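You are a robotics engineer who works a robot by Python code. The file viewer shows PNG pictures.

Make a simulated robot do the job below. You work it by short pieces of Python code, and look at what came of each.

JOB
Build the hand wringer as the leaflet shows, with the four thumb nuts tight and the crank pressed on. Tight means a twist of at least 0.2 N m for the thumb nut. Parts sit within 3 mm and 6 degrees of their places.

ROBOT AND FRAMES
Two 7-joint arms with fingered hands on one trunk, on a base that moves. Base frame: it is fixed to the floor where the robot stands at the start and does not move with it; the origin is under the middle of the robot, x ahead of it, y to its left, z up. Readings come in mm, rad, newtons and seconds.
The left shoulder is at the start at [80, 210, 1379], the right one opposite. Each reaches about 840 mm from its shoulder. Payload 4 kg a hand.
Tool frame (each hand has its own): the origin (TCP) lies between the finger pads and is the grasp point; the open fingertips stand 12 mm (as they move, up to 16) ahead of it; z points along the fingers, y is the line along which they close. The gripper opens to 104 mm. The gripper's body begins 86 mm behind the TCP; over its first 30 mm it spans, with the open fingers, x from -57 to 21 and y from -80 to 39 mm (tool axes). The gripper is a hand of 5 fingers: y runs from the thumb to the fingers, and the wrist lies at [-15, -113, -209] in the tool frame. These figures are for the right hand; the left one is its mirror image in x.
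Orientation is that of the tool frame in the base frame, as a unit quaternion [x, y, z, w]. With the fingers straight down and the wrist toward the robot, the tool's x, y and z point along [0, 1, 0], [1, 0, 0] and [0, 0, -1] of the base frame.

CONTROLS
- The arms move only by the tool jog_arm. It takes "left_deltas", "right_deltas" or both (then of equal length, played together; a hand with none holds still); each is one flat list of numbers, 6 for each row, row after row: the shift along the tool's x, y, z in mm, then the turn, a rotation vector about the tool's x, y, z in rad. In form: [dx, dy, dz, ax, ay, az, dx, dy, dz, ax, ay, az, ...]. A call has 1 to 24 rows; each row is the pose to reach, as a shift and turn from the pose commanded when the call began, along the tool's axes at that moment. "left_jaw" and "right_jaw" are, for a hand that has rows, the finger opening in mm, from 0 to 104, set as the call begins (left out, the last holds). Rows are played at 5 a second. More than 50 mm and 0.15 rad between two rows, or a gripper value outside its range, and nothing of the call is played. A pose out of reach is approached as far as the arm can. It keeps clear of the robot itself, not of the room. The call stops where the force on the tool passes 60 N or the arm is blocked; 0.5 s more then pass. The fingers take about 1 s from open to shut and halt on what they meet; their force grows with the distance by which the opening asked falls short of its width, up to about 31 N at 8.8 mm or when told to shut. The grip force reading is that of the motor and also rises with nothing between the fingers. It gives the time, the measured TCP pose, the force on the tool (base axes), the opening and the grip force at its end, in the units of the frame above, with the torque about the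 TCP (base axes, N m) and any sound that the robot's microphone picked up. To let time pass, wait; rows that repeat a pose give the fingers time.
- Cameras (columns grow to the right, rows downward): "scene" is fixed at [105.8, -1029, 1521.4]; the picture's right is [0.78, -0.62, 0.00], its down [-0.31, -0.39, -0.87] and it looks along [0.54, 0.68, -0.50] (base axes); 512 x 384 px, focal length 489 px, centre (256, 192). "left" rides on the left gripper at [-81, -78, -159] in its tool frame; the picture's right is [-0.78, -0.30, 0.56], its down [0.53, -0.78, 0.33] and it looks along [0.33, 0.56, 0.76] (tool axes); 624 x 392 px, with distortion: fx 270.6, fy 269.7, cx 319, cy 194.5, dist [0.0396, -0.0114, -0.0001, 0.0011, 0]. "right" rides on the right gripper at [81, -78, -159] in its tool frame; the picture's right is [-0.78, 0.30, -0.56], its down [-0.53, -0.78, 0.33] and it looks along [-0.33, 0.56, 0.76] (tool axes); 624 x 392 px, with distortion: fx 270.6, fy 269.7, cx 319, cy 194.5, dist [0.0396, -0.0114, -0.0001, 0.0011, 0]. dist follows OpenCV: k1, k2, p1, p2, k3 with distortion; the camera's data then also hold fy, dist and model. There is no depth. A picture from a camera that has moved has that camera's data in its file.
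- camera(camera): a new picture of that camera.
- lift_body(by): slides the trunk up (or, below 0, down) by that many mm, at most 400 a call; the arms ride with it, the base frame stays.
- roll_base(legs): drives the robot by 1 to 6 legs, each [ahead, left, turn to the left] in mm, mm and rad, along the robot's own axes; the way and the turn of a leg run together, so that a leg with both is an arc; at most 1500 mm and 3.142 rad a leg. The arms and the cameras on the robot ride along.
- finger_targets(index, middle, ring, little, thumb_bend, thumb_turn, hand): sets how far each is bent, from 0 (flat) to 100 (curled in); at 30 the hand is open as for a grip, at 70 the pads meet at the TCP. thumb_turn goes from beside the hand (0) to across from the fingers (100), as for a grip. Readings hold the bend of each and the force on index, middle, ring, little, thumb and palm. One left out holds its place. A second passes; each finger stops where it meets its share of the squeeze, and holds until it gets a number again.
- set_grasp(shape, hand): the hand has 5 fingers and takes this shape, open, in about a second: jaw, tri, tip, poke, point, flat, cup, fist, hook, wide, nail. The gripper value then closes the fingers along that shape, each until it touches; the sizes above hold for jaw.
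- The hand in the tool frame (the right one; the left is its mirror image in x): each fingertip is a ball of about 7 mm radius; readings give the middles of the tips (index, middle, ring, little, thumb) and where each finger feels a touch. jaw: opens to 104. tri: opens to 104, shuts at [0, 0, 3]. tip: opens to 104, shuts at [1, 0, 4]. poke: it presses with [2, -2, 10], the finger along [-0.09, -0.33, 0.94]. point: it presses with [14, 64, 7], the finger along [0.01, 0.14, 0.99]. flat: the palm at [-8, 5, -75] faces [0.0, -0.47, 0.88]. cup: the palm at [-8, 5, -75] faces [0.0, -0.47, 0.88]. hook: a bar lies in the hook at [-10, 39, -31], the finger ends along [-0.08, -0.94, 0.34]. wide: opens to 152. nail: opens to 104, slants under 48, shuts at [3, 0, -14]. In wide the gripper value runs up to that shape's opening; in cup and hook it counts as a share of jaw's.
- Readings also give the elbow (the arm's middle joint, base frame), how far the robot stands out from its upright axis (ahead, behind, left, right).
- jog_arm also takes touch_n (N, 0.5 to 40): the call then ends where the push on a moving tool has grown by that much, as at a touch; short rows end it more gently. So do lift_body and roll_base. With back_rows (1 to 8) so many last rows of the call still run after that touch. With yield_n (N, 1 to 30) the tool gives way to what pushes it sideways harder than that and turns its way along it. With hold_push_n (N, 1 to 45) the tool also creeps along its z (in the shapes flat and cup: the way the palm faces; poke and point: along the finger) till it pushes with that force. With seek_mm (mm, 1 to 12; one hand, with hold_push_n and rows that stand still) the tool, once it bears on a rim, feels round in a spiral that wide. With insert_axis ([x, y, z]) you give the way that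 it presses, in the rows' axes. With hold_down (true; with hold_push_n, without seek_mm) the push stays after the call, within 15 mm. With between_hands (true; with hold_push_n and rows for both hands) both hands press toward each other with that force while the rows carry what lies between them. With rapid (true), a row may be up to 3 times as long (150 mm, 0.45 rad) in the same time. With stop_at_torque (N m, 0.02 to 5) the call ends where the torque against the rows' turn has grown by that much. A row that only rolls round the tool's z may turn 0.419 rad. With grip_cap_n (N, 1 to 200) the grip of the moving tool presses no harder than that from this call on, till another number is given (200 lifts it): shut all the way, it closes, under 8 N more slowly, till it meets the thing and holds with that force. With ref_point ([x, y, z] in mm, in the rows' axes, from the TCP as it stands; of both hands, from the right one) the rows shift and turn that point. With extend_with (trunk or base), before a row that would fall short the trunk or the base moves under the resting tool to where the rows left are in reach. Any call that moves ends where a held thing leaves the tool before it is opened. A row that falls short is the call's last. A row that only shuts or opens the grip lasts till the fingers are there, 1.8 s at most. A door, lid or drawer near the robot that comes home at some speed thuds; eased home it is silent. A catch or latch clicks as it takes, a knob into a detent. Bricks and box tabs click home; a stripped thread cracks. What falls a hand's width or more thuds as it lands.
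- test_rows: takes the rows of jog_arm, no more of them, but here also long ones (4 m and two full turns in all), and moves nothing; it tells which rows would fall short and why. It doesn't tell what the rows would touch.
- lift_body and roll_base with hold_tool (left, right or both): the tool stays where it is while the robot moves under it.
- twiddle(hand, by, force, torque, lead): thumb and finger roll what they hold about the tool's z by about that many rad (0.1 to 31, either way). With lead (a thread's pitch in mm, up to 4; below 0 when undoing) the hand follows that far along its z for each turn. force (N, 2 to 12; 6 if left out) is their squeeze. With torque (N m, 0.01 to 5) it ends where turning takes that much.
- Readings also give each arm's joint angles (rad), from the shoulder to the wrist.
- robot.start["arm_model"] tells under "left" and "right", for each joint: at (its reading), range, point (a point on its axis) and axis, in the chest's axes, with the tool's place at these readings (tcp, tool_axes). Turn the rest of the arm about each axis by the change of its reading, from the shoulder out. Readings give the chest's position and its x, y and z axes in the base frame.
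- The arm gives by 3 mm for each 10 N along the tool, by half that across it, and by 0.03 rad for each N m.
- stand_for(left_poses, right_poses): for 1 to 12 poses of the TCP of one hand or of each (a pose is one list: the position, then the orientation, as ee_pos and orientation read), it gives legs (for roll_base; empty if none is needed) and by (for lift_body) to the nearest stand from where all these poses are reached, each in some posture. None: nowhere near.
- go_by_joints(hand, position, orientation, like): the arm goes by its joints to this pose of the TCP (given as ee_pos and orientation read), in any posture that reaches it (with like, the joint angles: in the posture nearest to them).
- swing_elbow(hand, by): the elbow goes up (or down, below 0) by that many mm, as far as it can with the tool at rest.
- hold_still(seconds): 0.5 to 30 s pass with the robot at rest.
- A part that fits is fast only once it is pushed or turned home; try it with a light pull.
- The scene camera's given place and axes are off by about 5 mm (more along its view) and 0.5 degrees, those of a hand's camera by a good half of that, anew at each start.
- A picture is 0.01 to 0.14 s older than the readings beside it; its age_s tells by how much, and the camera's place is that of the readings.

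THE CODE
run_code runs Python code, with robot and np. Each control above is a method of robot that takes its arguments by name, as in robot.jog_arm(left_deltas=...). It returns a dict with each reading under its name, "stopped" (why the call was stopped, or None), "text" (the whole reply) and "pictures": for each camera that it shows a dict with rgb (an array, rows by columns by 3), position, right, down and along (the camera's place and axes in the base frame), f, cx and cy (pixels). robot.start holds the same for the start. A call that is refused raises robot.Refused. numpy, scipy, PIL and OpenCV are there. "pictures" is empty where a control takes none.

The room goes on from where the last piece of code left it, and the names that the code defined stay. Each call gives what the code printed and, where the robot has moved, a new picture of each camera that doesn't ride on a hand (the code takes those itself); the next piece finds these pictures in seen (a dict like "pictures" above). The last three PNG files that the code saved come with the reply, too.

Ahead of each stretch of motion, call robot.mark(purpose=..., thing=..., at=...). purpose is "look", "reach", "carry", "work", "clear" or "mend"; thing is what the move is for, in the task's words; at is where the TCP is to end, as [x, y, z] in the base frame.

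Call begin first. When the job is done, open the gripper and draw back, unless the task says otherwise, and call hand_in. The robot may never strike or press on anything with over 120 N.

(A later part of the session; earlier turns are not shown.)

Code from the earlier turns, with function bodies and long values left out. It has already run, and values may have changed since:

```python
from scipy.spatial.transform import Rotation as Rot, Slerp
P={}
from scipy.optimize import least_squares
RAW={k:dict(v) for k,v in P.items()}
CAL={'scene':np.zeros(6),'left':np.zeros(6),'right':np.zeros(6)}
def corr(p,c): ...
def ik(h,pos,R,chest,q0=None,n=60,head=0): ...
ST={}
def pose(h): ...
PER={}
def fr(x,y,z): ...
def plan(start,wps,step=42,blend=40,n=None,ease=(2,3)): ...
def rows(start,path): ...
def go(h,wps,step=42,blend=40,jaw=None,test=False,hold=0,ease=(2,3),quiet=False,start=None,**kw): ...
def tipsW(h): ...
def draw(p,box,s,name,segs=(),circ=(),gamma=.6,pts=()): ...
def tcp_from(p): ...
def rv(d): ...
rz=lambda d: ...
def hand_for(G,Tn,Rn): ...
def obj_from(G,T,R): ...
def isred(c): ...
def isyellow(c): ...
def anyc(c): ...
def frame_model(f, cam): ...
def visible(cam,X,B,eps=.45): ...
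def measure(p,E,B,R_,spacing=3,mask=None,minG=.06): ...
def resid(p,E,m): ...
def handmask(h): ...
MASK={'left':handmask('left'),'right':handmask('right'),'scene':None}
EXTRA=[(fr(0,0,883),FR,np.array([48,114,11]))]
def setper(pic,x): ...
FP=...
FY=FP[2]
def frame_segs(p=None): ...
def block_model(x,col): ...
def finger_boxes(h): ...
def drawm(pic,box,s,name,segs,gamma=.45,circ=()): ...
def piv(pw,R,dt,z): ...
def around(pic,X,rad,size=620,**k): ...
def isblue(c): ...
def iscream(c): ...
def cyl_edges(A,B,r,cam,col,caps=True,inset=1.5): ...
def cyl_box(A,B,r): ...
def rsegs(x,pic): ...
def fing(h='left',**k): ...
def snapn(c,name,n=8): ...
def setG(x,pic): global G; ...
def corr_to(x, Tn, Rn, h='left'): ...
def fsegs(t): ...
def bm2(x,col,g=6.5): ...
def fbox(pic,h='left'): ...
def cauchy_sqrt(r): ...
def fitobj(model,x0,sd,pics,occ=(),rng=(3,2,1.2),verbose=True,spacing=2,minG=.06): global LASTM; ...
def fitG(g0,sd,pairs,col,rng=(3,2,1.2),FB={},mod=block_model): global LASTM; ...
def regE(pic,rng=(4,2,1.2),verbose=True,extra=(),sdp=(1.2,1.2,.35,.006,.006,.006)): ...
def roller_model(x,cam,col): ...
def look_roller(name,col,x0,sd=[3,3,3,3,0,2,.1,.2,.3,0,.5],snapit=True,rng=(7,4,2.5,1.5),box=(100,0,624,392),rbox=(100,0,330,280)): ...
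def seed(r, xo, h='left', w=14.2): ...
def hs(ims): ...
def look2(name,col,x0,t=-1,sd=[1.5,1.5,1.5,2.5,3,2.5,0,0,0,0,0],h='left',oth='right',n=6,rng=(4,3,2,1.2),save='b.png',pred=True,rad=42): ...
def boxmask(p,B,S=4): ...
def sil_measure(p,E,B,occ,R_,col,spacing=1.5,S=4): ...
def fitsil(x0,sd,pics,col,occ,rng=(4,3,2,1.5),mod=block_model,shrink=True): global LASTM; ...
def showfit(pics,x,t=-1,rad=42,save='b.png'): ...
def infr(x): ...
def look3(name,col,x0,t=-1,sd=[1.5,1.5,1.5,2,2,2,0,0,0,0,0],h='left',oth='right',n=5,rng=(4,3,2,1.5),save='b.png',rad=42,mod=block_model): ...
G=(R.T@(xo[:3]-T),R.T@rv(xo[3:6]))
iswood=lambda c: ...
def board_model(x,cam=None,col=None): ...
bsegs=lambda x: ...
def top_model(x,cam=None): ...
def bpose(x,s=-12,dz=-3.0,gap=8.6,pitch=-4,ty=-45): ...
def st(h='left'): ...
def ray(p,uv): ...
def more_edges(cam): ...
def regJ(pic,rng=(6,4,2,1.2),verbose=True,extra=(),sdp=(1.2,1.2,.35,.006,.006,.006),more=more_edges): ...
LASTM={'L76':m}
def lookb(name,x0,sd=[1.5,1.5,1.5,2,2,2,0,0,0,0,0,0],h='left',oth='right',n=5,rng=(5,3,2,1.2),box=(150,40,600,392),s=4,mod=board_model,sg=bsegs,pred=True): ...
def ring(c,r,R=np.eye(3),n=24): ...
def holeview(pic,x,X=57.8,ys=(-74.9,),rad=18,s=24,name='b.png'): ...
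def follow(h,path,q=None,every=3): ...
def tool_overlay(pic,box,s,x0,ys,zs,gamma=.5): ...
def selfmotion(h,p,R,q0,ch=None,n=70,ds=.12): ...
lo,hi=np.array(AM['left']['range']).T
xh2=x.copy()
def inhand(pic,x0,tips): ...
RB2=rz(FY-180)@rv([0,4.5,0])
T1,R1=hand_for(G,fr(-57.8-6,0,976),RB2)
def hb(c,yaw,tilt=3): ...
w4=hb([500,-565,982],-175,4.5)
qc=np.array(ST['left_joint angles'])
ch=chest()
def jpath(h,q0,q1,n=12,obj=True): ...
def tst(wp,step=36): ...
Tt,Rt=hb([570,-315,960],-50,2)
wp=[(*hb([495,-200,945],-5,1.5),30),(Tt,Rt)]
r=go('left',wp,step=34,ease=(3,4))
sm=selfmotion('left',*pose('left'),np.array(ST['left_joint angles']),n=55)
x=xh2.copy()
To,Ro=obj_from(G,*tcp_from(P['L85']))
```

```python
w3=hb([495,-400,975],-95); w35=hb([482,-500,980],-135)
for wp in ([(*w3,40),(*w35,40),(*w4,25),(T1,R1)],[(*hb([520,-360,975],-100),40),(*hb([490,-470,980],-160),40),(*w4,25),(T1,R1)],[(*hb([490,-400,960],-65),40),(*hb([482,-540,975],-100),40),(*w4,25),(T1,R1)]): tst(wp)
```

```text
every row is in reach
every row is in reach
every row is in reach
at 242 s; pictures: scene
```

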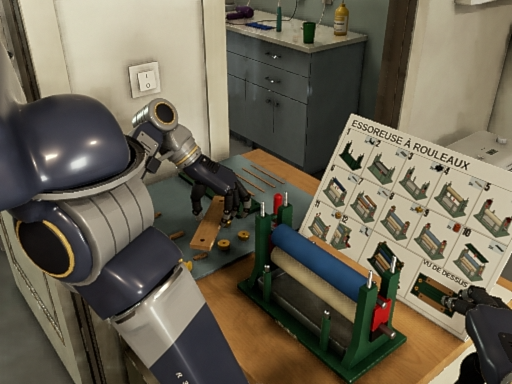

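```python
def boxdist(pts,B):
    d=np.full(len(pts),1e9)
    for c,Rb,hh in B:
        q=np.abs((pts-c)@Rb)-hh; d=np.minimum(d,np.linalg.norm(np.maximum(q,0),axis=1)+np.minimum(q.max(1),0))
    return d
FB=frame_model(FP,np.array([0,0,1500.]))[1]+[(fr(0,0,962),rz(FY),np.array([22,108,45])),(fr(0,0,962),rz(FY),np.array([20,166,25]))]
bp=np.array([[a,b,c] for a in(-20,0,20) for b in np.linspace(-93,93,20) for c in(0,-9.7)])
w3=hb([485,-385,985],-95); w35=hb([468,-490,992],-140); w4=hb([495,-568,988],-177,4.5)
wp=[(*w3,40),(*w35,40),(*w4,25),(T1,R1)]
path=plan(pose('left'),wp,32,40,ease=(3,5))
print([ (boxdist(obj_from(G,p_,R_)[0]+bp@obj_from(G,p_,R_)[1].T,FB).min()).round(0) for p_,R_ in path]); tst(wp,32); print(len(path))
```

```text
[np.float64(74.0), np.float64(75.0), np.float64(74.0), np.float64(67.0), np.float64(56.0), np.float64(39.0), np.float64(20.0), np.float64(23.0), np.float64(11.0), np.float64(12.0), np.float64(10.0), np.float64(23.0), np.float64(26.0), np.float64(41.0), np.float64(55.0), np.float64(59.0), np.float64(51.0), np.float64(41.0), np.float64(41.0), np.float64(34.0), np.float64(19.0), np.float64(13.0), np.float64(12.0), np.float64(9.0)]
every row is in reach
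24
at 242 s; pictures: scene
```

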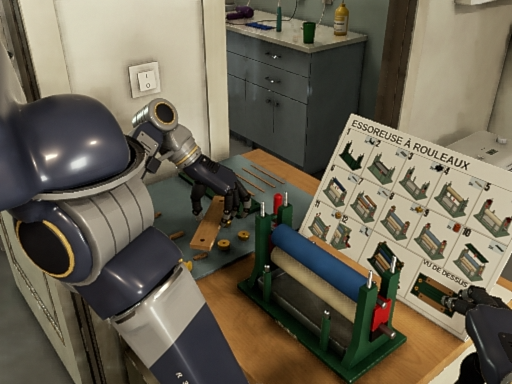

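```python
w3=hb([472,-365,985],-100); w35=hb([456,-470,992],-146); w4=hb([490,-568,988],-178,4.5)
T1,R1=hand_for(G,fr(-57.8-8,0,977),RB2)
wp=[(*w3,40),(*w35,40),(*w4,25),(T1,R1)]
path=plan(pose('left'),wp,34,40,ease=(3,5))
print([ int(boxdist(obj_from(G,p_,R_)[0]+bp@obj_from(G,p_,R_)[1].T,FB).min()) for p_,R_ in path],len(path)); r=tst(wp,34)
if 'every row' in r['text']:
    r=go('left',wp,step=34,ease=(3,5)); print(ST['left_joint angles'])
    x=lookb('L86',xh2); st()
    drawm('L86r',(60,60,320,260),7,'b.png',bsegs(x),gamma=.6);
```

```text
[74, 77, 79, 76, 66, 52, 36, 36, 31, 28, 24, 33, 30, 44, 61, 69, 54, 47, 39, 21, 14, 12, 10] 23
every row is in reach
t 247.3 stopped: None
  left pos [537.0, -567.2, 978.1] F [1.1, 1.0, -0.7] T [0.0, 0.02, 0.03] w 35.3 gf 10.7 ff [7.0, 3.9, 0.1, 0.0, 11.0, 0.1] elbow [368.9, -457.4, 1249.3]
  err [-0.6  0.1 -2.4] [-0.06 -0.24 -0.09]
[-1.0, 1.508, 1.812, 0.545, -1.442, -1.941, -2.712]
noise 3.28
L86 n 111 21 mad 0.46 [0.7751, -1.577, -0.3085, 0.0012, -0.0082, 0.0064] tcp shift [ 0.1  2.8 -0.9] more [np.float64(-1.22), np.float64(-0.6), None, None]
noise 5.71
pred in frame [-66.3   1.  973.6] [ -7.7  -0.8 179.9]
fit [554.26, -572.84, 973.77, -7.57, -1.09, 179.5, 19.9, 93.0, 9.7, 75.0, 4.6, 0.0] sd [0.05, 0.06, 0.09, 0.49, 0.12, 0.05] {'L86': 156, 'L86r': 128}
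in frame [-66.2   0.7 973.8] [ -7.6  -1.1 179.8]
247.3 [537.0, -567.2, 978.1] bend [68.0, 67.0, 41.0, 41.0, 47.0, 100.0] ff [7.0, 3.9, 0.1, 0.0, 11.0, 0.1] 
  tips [[-5.6, 7.9, 5.4], [11.5, 8.1, 6.5], [28.6, 45.4, -0.3], [42.8, 44.9, -14.1], [1.5, -41.5, 3.3]] touch [[-5.6, 3.8, 2.9], [12.0, 3.0, 6.9], None, None, [1.2, -36.6, 3.2]] F [1.1, 1.0, -0.7]
at 247 s; pictures: scene, a.png, b.png
```

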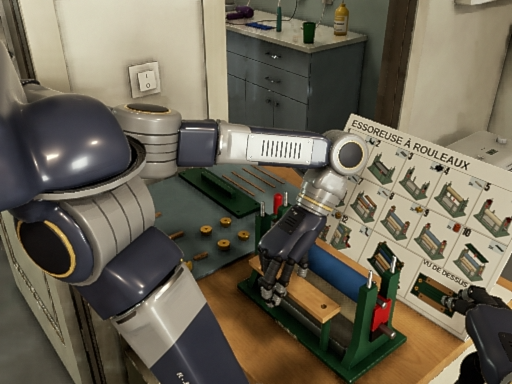

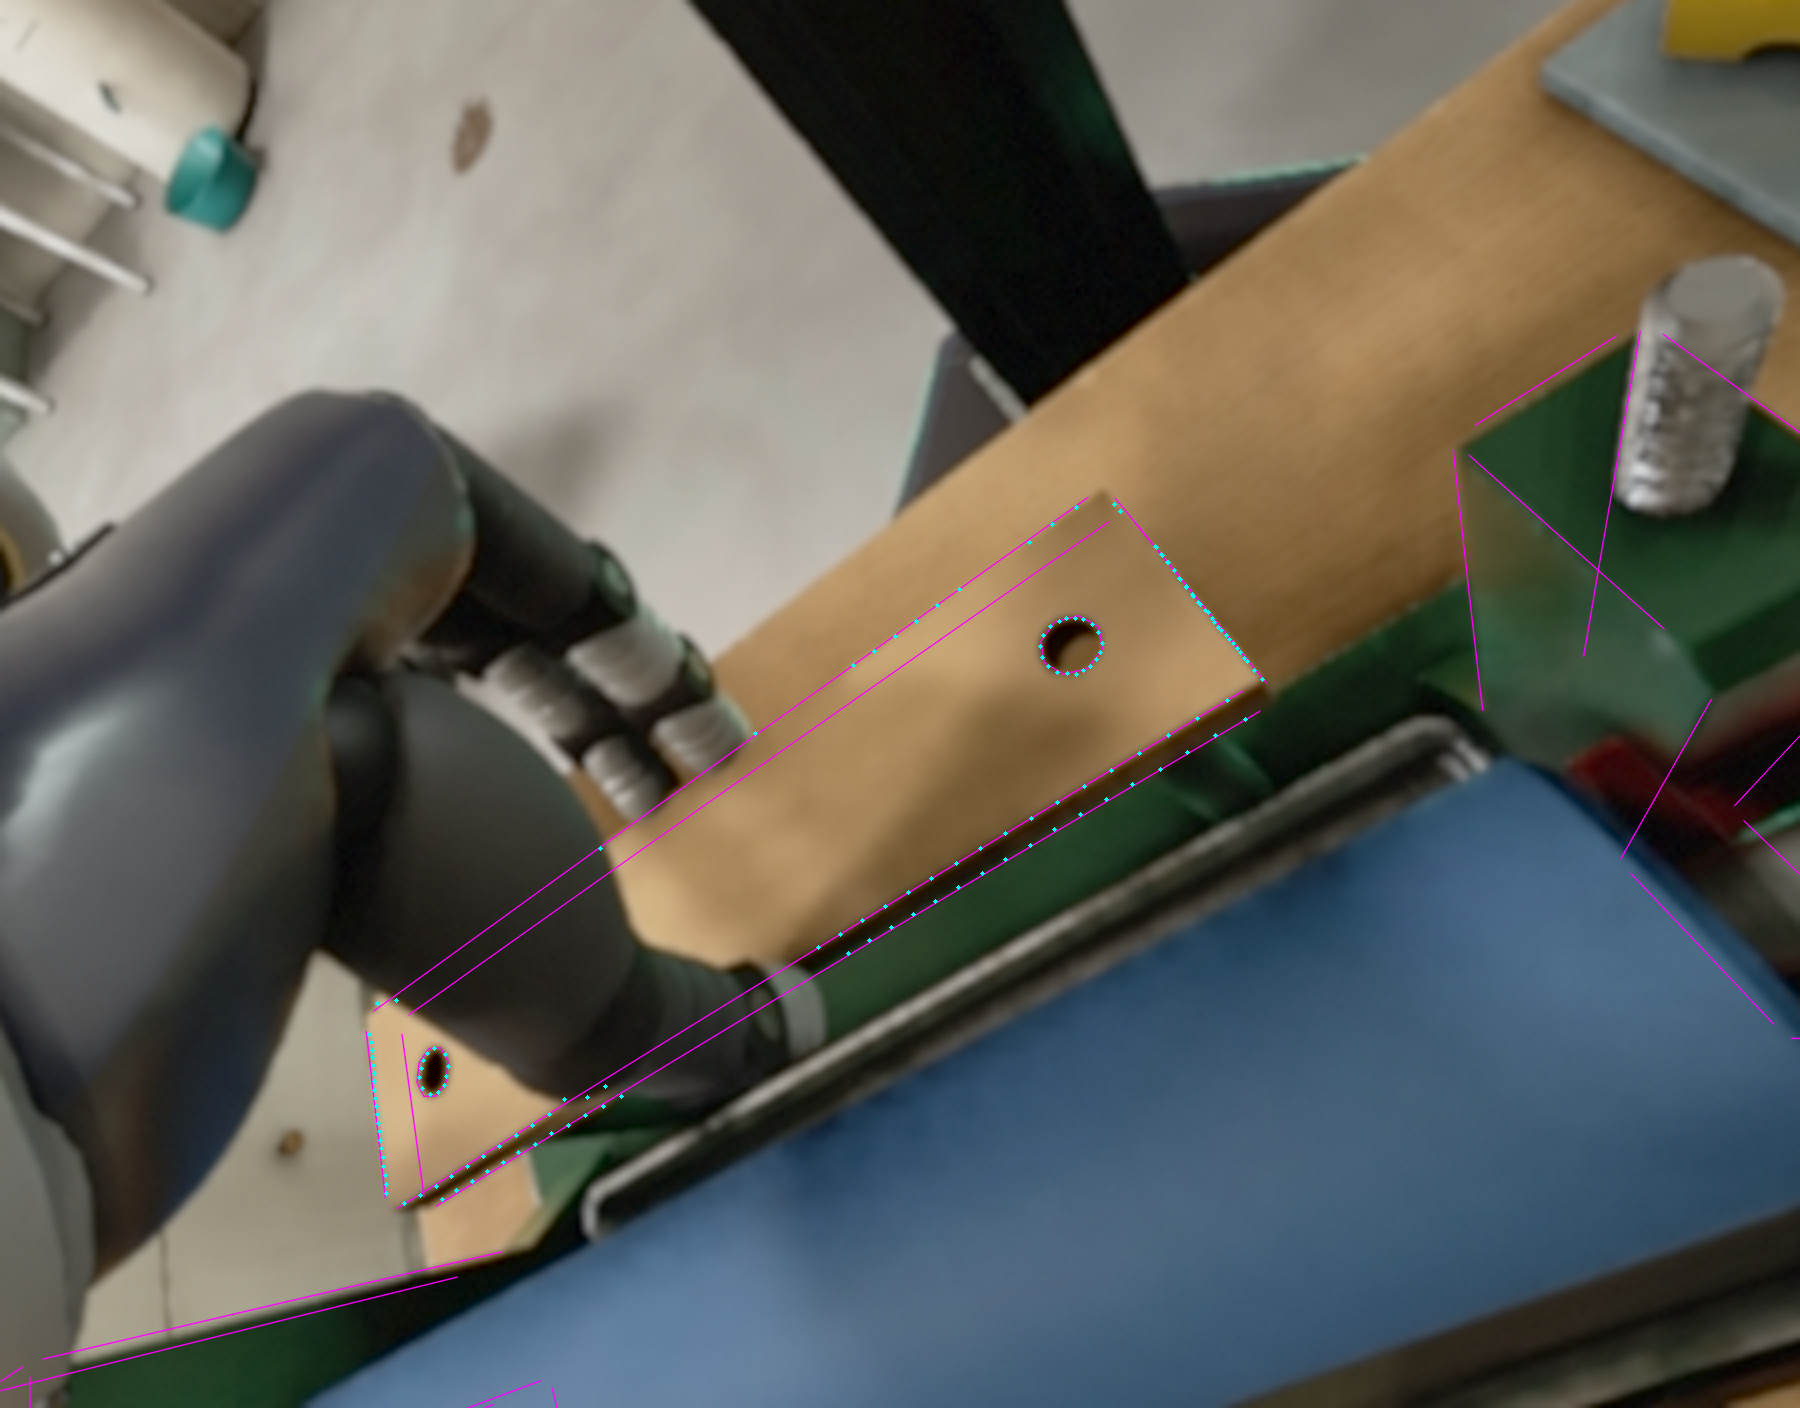

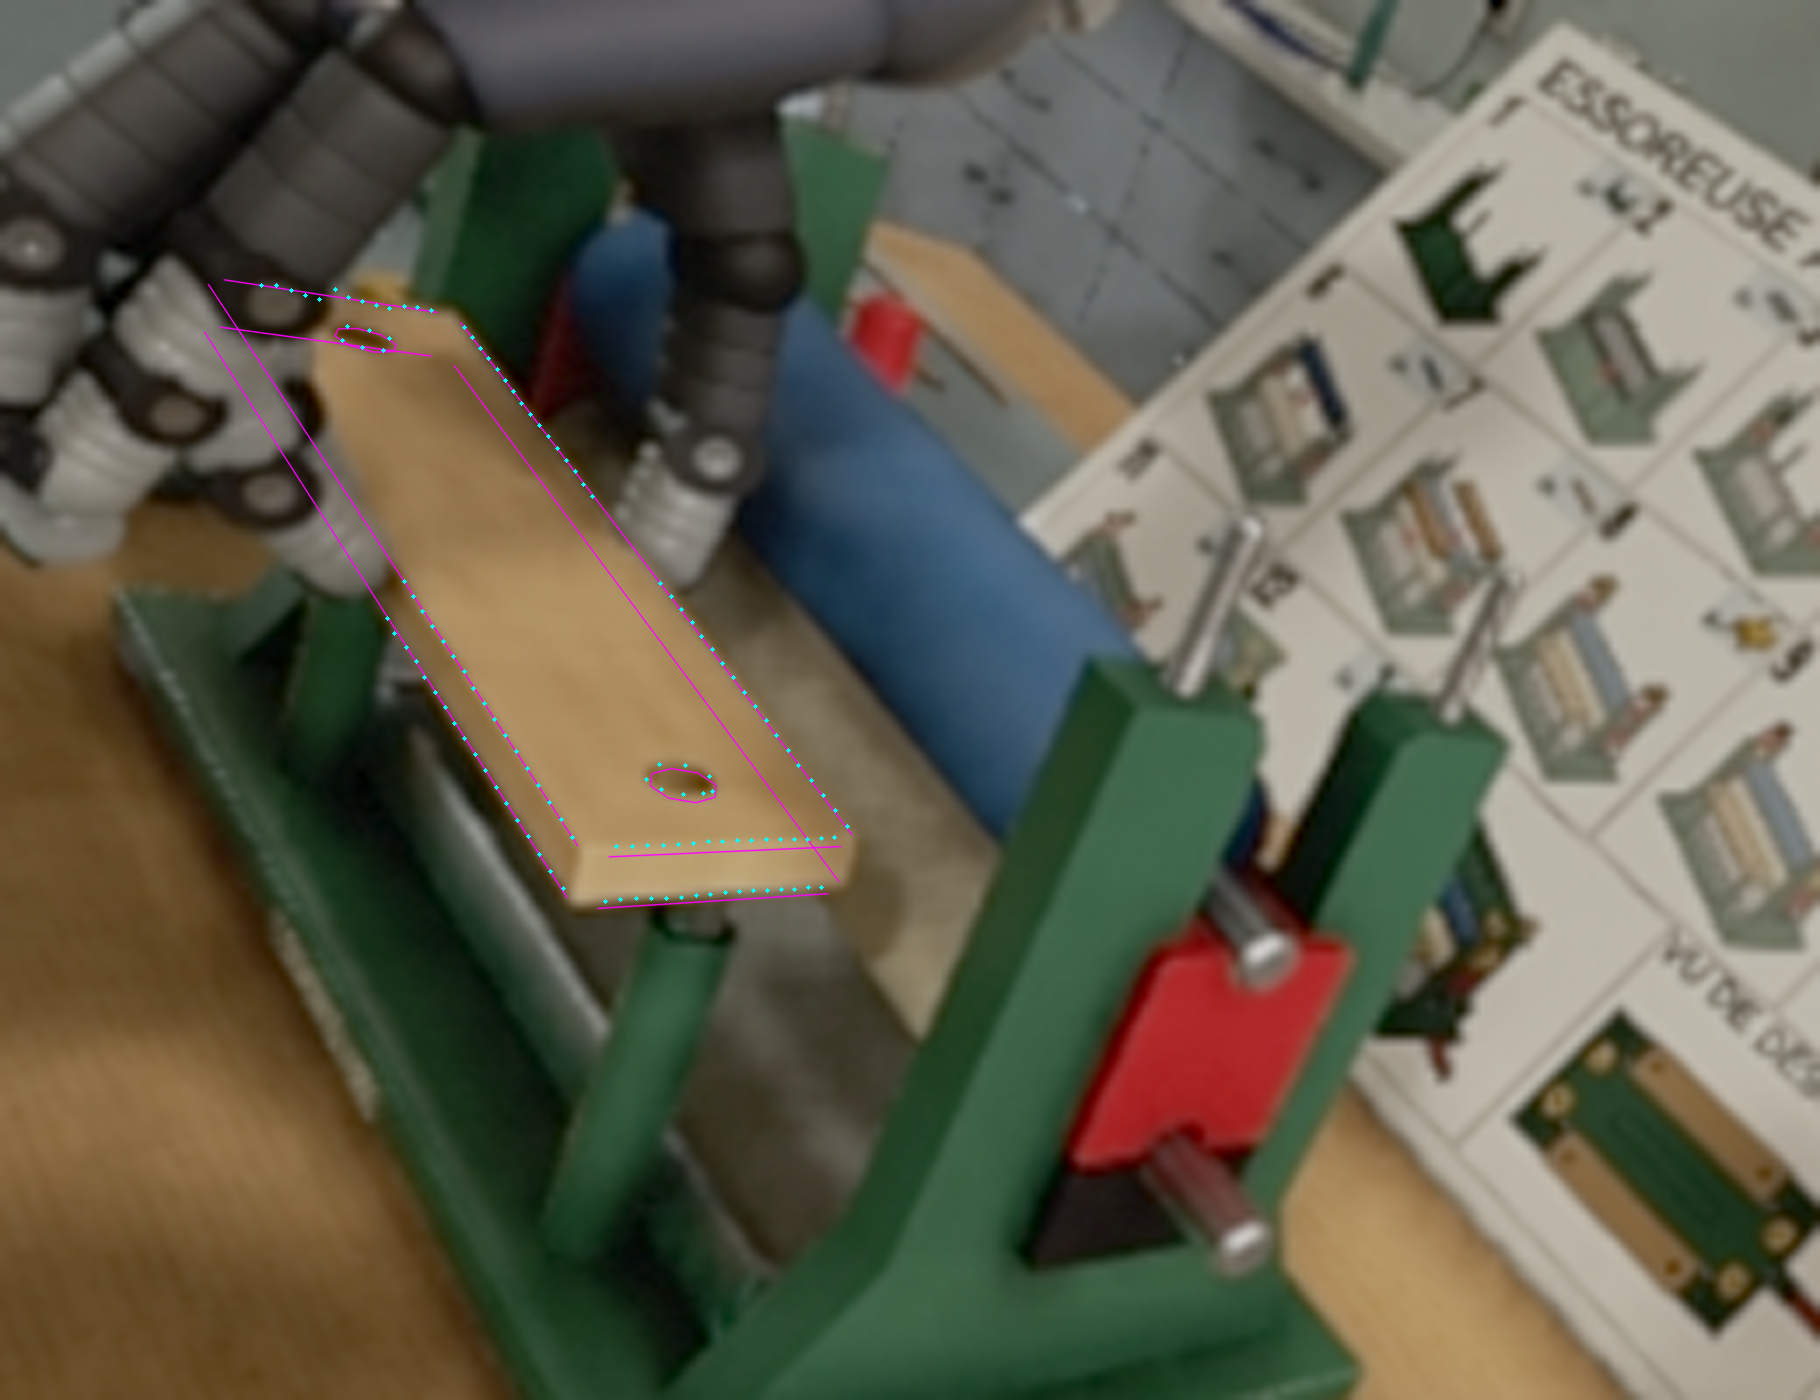

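```python
def jointfit(model,x0,sd,pics,occ=(),rng=(4,2.5,1.5),more=more_edges,sdp=(1.2,1.2,.8,.005,.005,.005),spacing=3,verbose=True,w=.7):
    x0=np.array(x0,float);x=x0.copy();sd=np.array(sd,float);free=sd>0;nf=free.sum();sdp=np.array(sdp); C={i:PER.get(i,np.zeros(6)).copy() for i in pics}
    cam=lambda i,c:corr(RAW[i],CAL[P[i]['cam']]+c)
    for R_ in rng:
        MF={};MS={};EF={}
        for i in pics:
            p=cam(i,C[i]); E,B=frame_model(FP,p['position']); Eo,Bo=model(x,p['position']); mk=MASK[P[i]['cam']]
            m=measure(p,E,B+EXTRA+list(occ)+Bo,R_,mask=mk); E2=more(p['position']) if more else []
            if E2: m2=measure(p,E2,B+list(occ)+Bo,R_,mask=mk,spacing=5); m2[:,0]+=len(E); m=np.r_[m,m2]
            EF[i]=E+E2; MF[i]=m; MS[i]=measure(p,Eo,B+EXTRA+list(occ)+Bo,R_,spacing=spacing)
        def res(z):
            y=x0.copy();y[free]=z[:nf];o=[(z[:nf]-x0[free])/sd[free]]
            for k,i in enumerate(pics):
                c=z[nf+6*k:nf+6*k+6];p=cam(i,c);o.append(c/sdp)
                if len(MF[i]): o.append(cauchy_sqrt(resid(p,EF[i],MF[i])/w)/max(1,np.sqrt(len(MF[i])/40)))
                if len(MS[i]): o.append(cauchy_sqrt(resid(p,model(y,p['position'])[0],MS[i])/w)/max(1,np.sqrt(len(MS[i])/40)))
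            return np.concatenate(o)
        s=least_squares(res,np.r_[x[free],*[C[i] for i in pics]],x_scale=np.r_[sd[free],*[sdp]*len(pics)]); x[free]=s.x[:nf]
        for k,i in enumerate(pics): C[i]=s.x[nf+6*k:nf+6*k+6]
    for i in pics: setper(i,C[i])
    global LASTM; LASTM={i:np.r_[MF[i],MS[i]] for i in pics}
    if verbose:
        print('joint',x[free].round(2).tolist(),'sd',np.sqrt(np.diag(np.linalg.inv(s.jac.T@s.jac)))[:nf].round(2).tolist())
        for i in pics: print('  ',i,C[i].round(4).tolist(),len(MF[i]),len(MS[i]),'mad',np.median(np.abs(resid(P[i],EF[i],MF[i]))).round(2) if len(MF[i]) else None,np.median(np.abs(resid(P[i],model(x,P[i]['position'])[0],MS[i]))).round(2) if len(MS[i]) else None)
        infr(x)
    return x
x[3:6]=np.degrees(Rot.from_matrix(rv(x[3:6])@rz(180)).as_rotvec())
SDB=[2,2,2,2,2,2,0,0,0,0,0,0]
x=jointfit(board_model,x,SDB,['L86','L86r'],finger_boxes('left'))
drawm('L86',(0,0,624,392),3,'a.png',[e[:2] for e in frame_model(FP,P['L86']['position'])[0]+more_edges(P['L86']['position'])]+bsegs(x),gamma=.6);
drawm('L86r',(60,60,320,260),7,'b.png',bsegs(x)+[e[:2] for e in frame_model(FP,P['L86r']['position'])[0]],gamma=.6);
```

```text
joint [553.64, -573.22, 974.35, 0.19, -4.57, -0.54] sd [0.19, 0.19, 0.44, 0.19, 0.6, 0.13]
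   L86 [-0.1963, -2.0071, -1.322, 0.0009, -0.0082, -0.0] 115 133 mad 0.47 0.2
   L86r [-1.1577, -0.5682, 0.199, -0.0032, -0.001, 0.0002] 187 99 mad 0.34 0.09
in frame [-66.8   0.3 974.3] [ 0.2 -4.6 -0.2]
at 247 s; pictures: a.png, b.png
```

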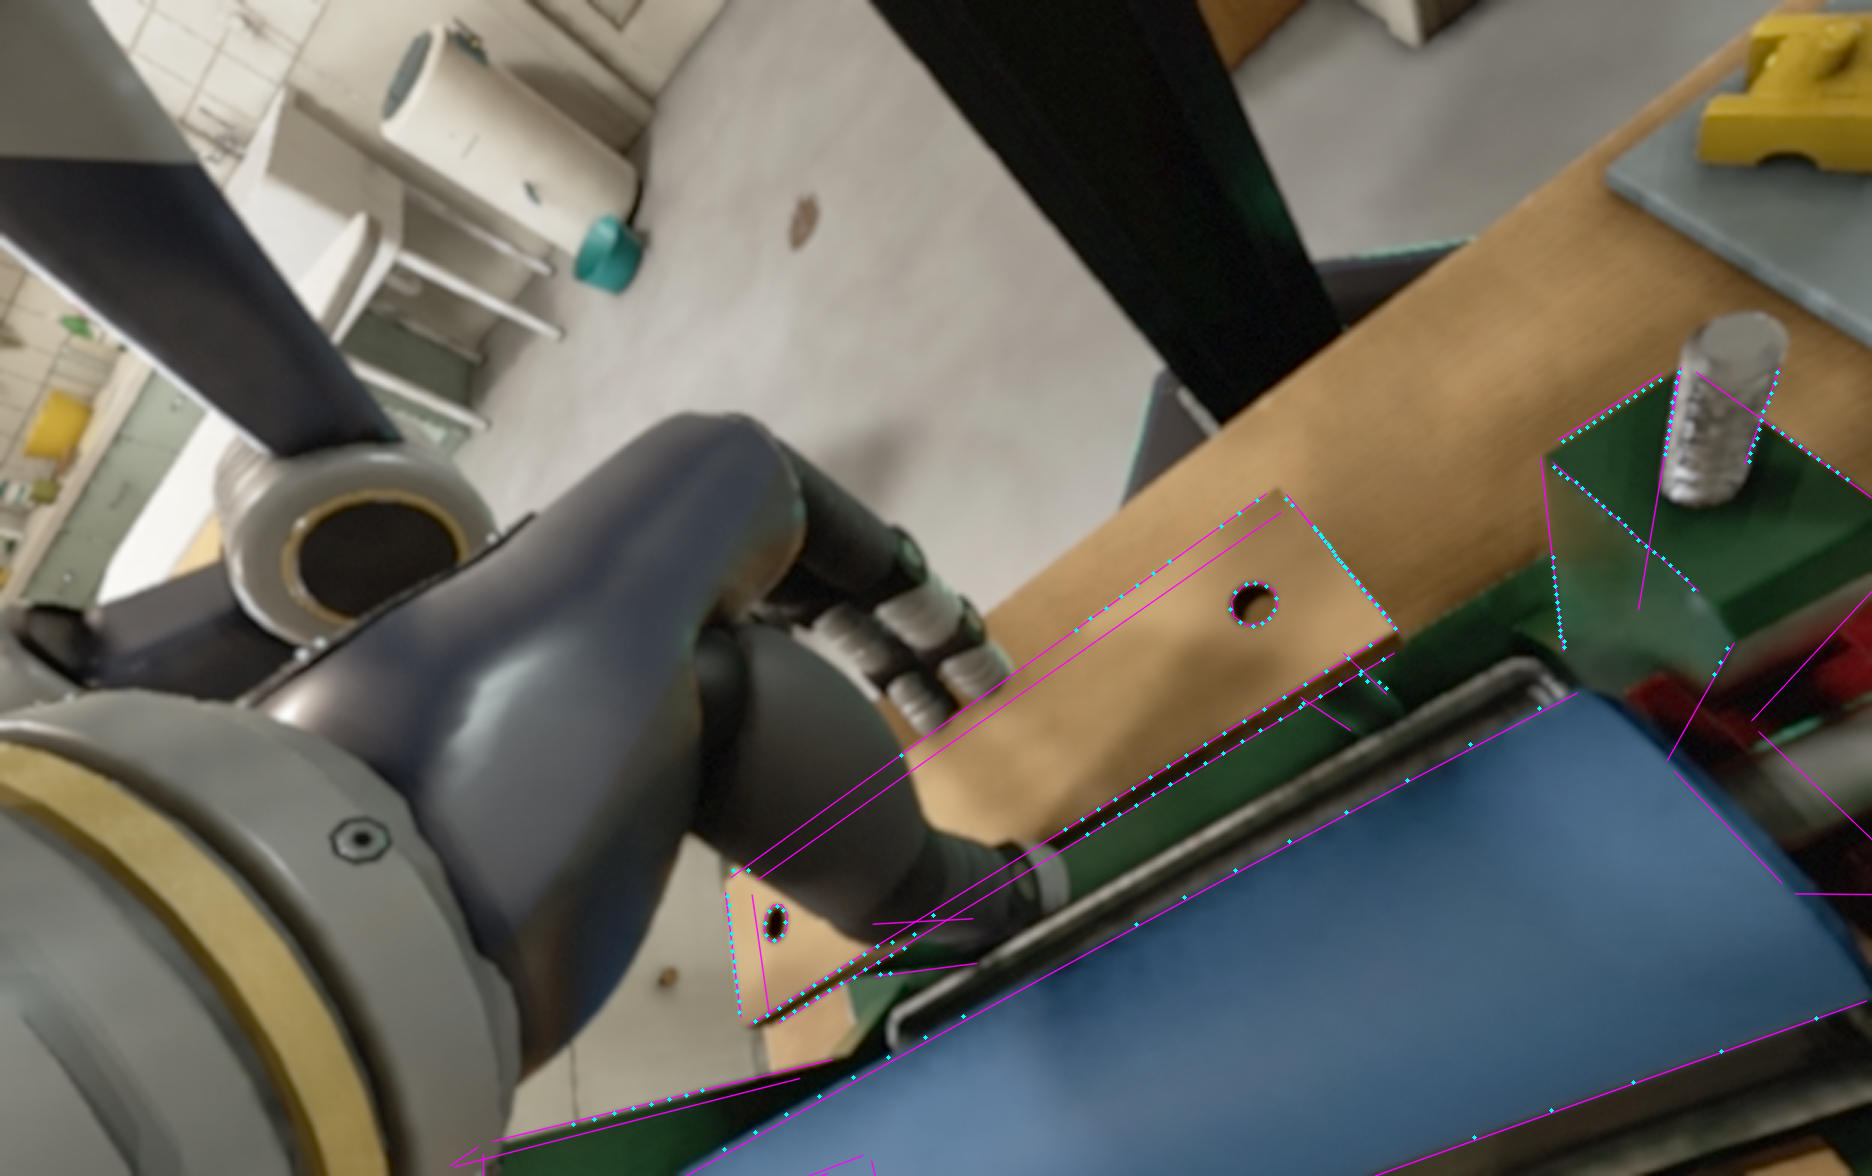

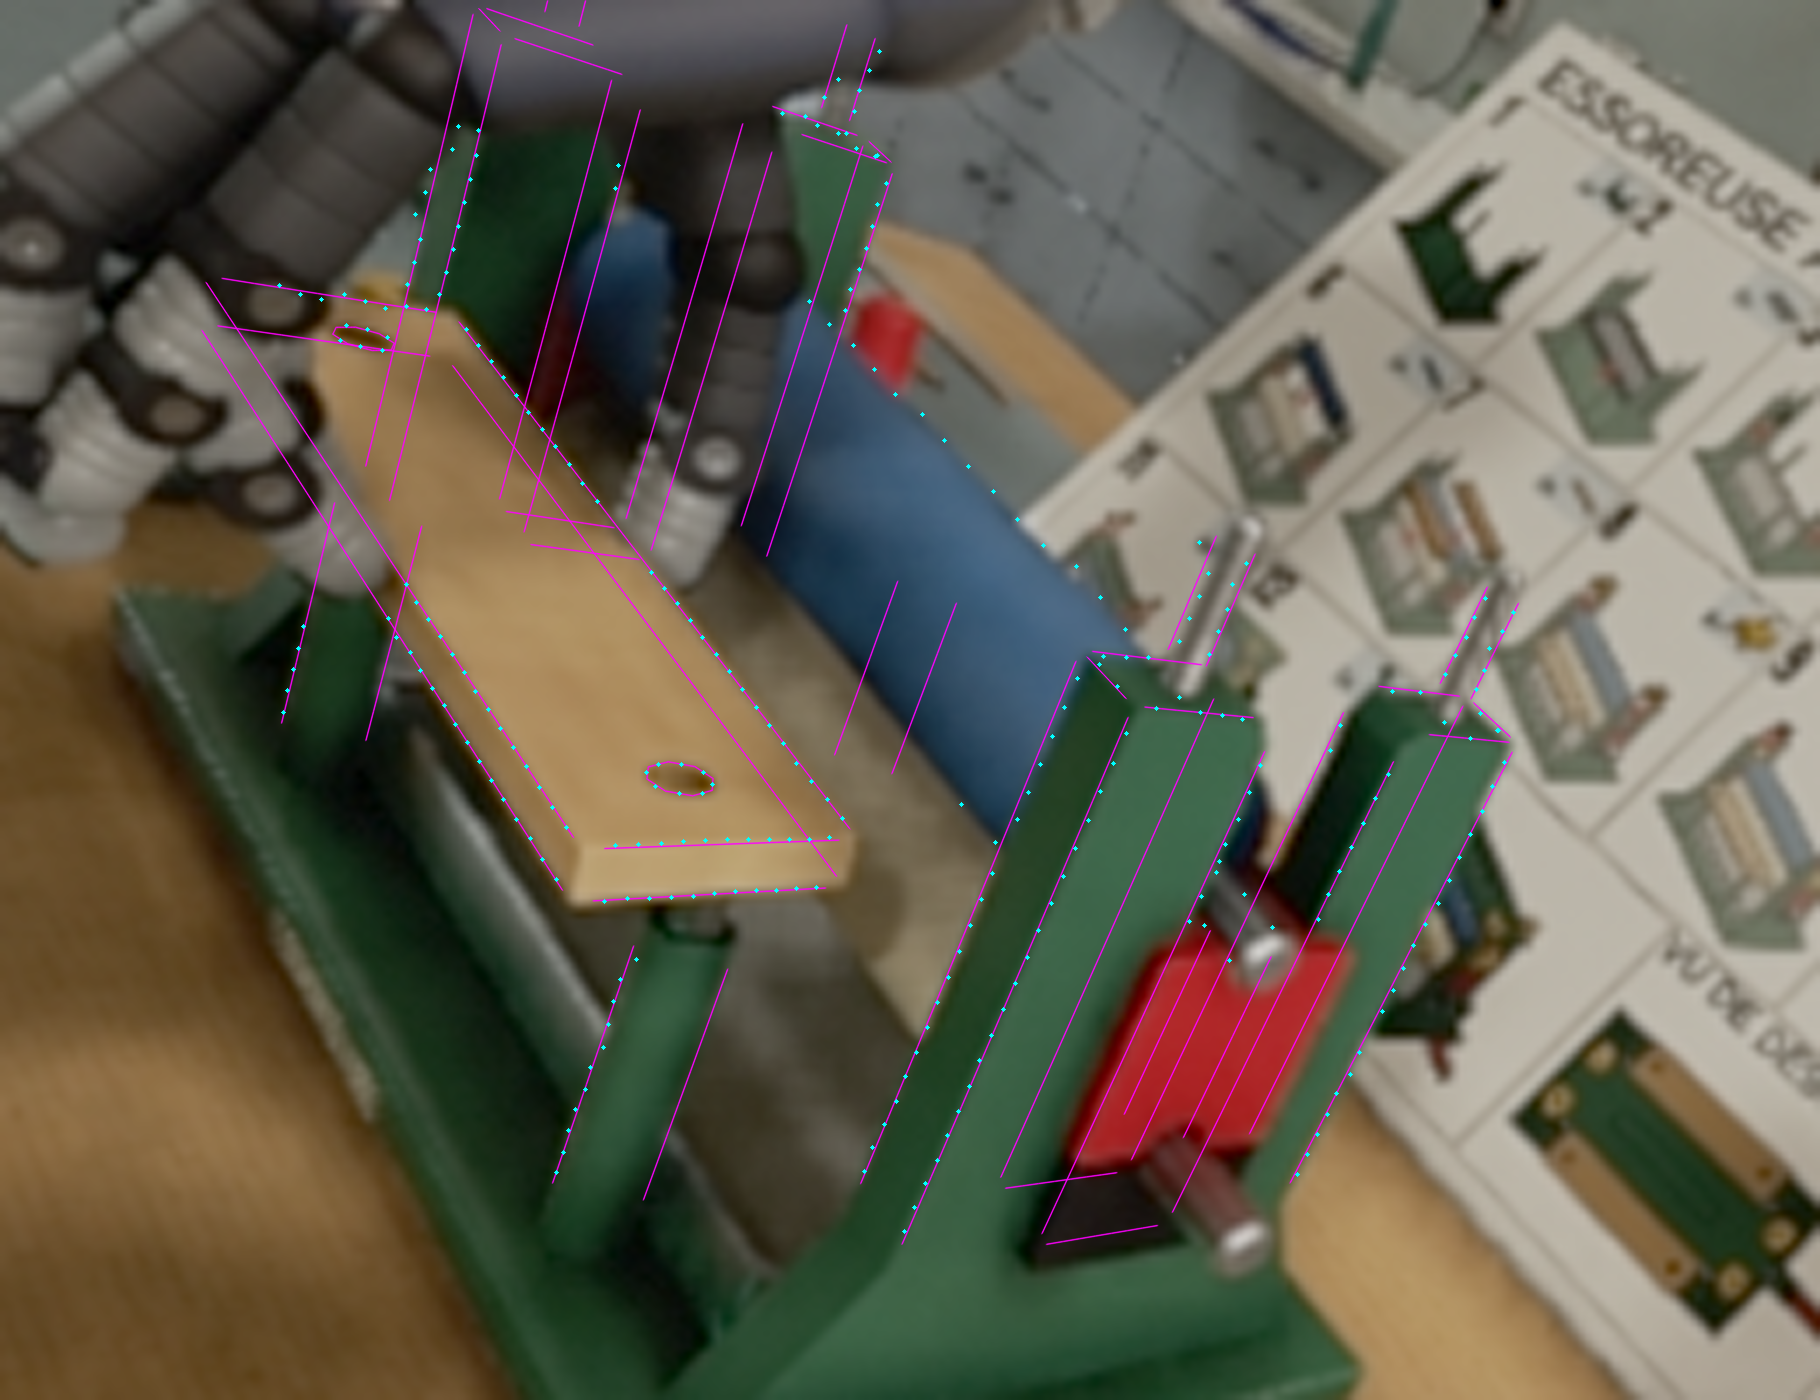

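```python
setG(x,'L86')
Tn,Rn=corr_to(x,fr(-58.4,0,972),rz(FY)@rv([0,-5.2,0])); print(Tn-pose('left')[0])
r=go('left',[(Tn,Rn)],step=4,touch_n=3,hold=1)
def lookj(name,x0,sd=SDB,h='left',oth='right',n=5,mod=board_model,sg=bsegs,pred=True,box=(150,40,600,392),s=4,boxr=(60,60,320,260),sr=7,rng=(5,3,1.5),**k):
    x=np.array(x0,float); snapn(h,name,n); pics=[name]
    if oth: snapn(oth,name+'r',n); pics.append(name+'r')
    for i in pics:
        if P[i]['cam'] in LASTC: setper(i,LASTC[P[i]['cam']])
    if pred: To,Ro=obj_from(G,*tcp_from(P[name])); x[:3]=To; x[3:6]=np.degrees(Rot.from_matrix(Ro).as_rotvec()); print('pred',end=' '); infr(x)
    x=jointfit(mod,x,sd,pics,finger_boxes(h),rng=rng,**k)
    for i in pics: LASTC[P[i]['cam']]=PER[i].copy()
    drawm(name,box,s,'a.png',sg(x)+frame_segs(),gamma=.6)
    if oth: drawm(name+'r',boxr,sr,'b.png',sg(x),gamma=.6)
    return x
LASTC={'left':PER['L86'].copy(),'right':PER['L86r'].copy()}
x=lookj('L87',x); st(); holeview('L87',x,X=-57.8,ys=(74.9,),name='c.png')
```

```text
[ 8.35459362 -0.43747645 -2.55511091]
t 248.8 stopped: None
  left pos [547.0, -569.5, 975.4] F [-0.3, 0.5, -0.2] T [0.02, -0.03, 0.03] w 35.3 gf 11.4 ff [7.2, 4.1, 0.0, 0.1, 12.5, 0.1] elbow [382.1, -450.3, 1243.7]
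  err [ 1.6 -1.9 -0.1] [ 0.05  0.47 -0.22]
noise 9.03
pred in frame [-58.8  -0.5 972.2] [-0.2 -4.9 -0.2]
joint [562.8, -575.09, 972.16, -0.02, -5.05, -0.28] sd [0.2, 0.19, 0.43, 0.2, 0.63, 0.14]
   L87 [-0.5252, -0.9247, -1.2359, 0.0036, -0.0082, 0.0022] 106 133 mad 0.46 0.16
   L87r [-1.1855, -0.6392, 0.1943, -0.0029, -0.001, -0.0003] 164 99 mad 0.34 0.12
in frame [-57.6  -1.5 972.2] [-0. -5.  0.]
248.8 [547.0, -569.5, 975.4] bend [68.0, 66.0, 41.0, 41.0, 47.0, 100.0] ff [7.2, 4.1, 0.0, 0.1, 12.5, 0.1] 
  tips [[-5.6, 7.9, 5.4], [11.5, 8.1, 6.5], [28.6, 45.4, -0.3], [42.8, 44.9, -14.1], [1.5, -41.5, 3.3]] touch [[-5.9, 4.2, 5.5], [11.5, 3.2, 6.8], None, None, [0.9, -36.9, 3.0]] F [-0.3, 0.5, -0.2]
at 249 s; pictures: scene, a.png, b.png, c.png
```

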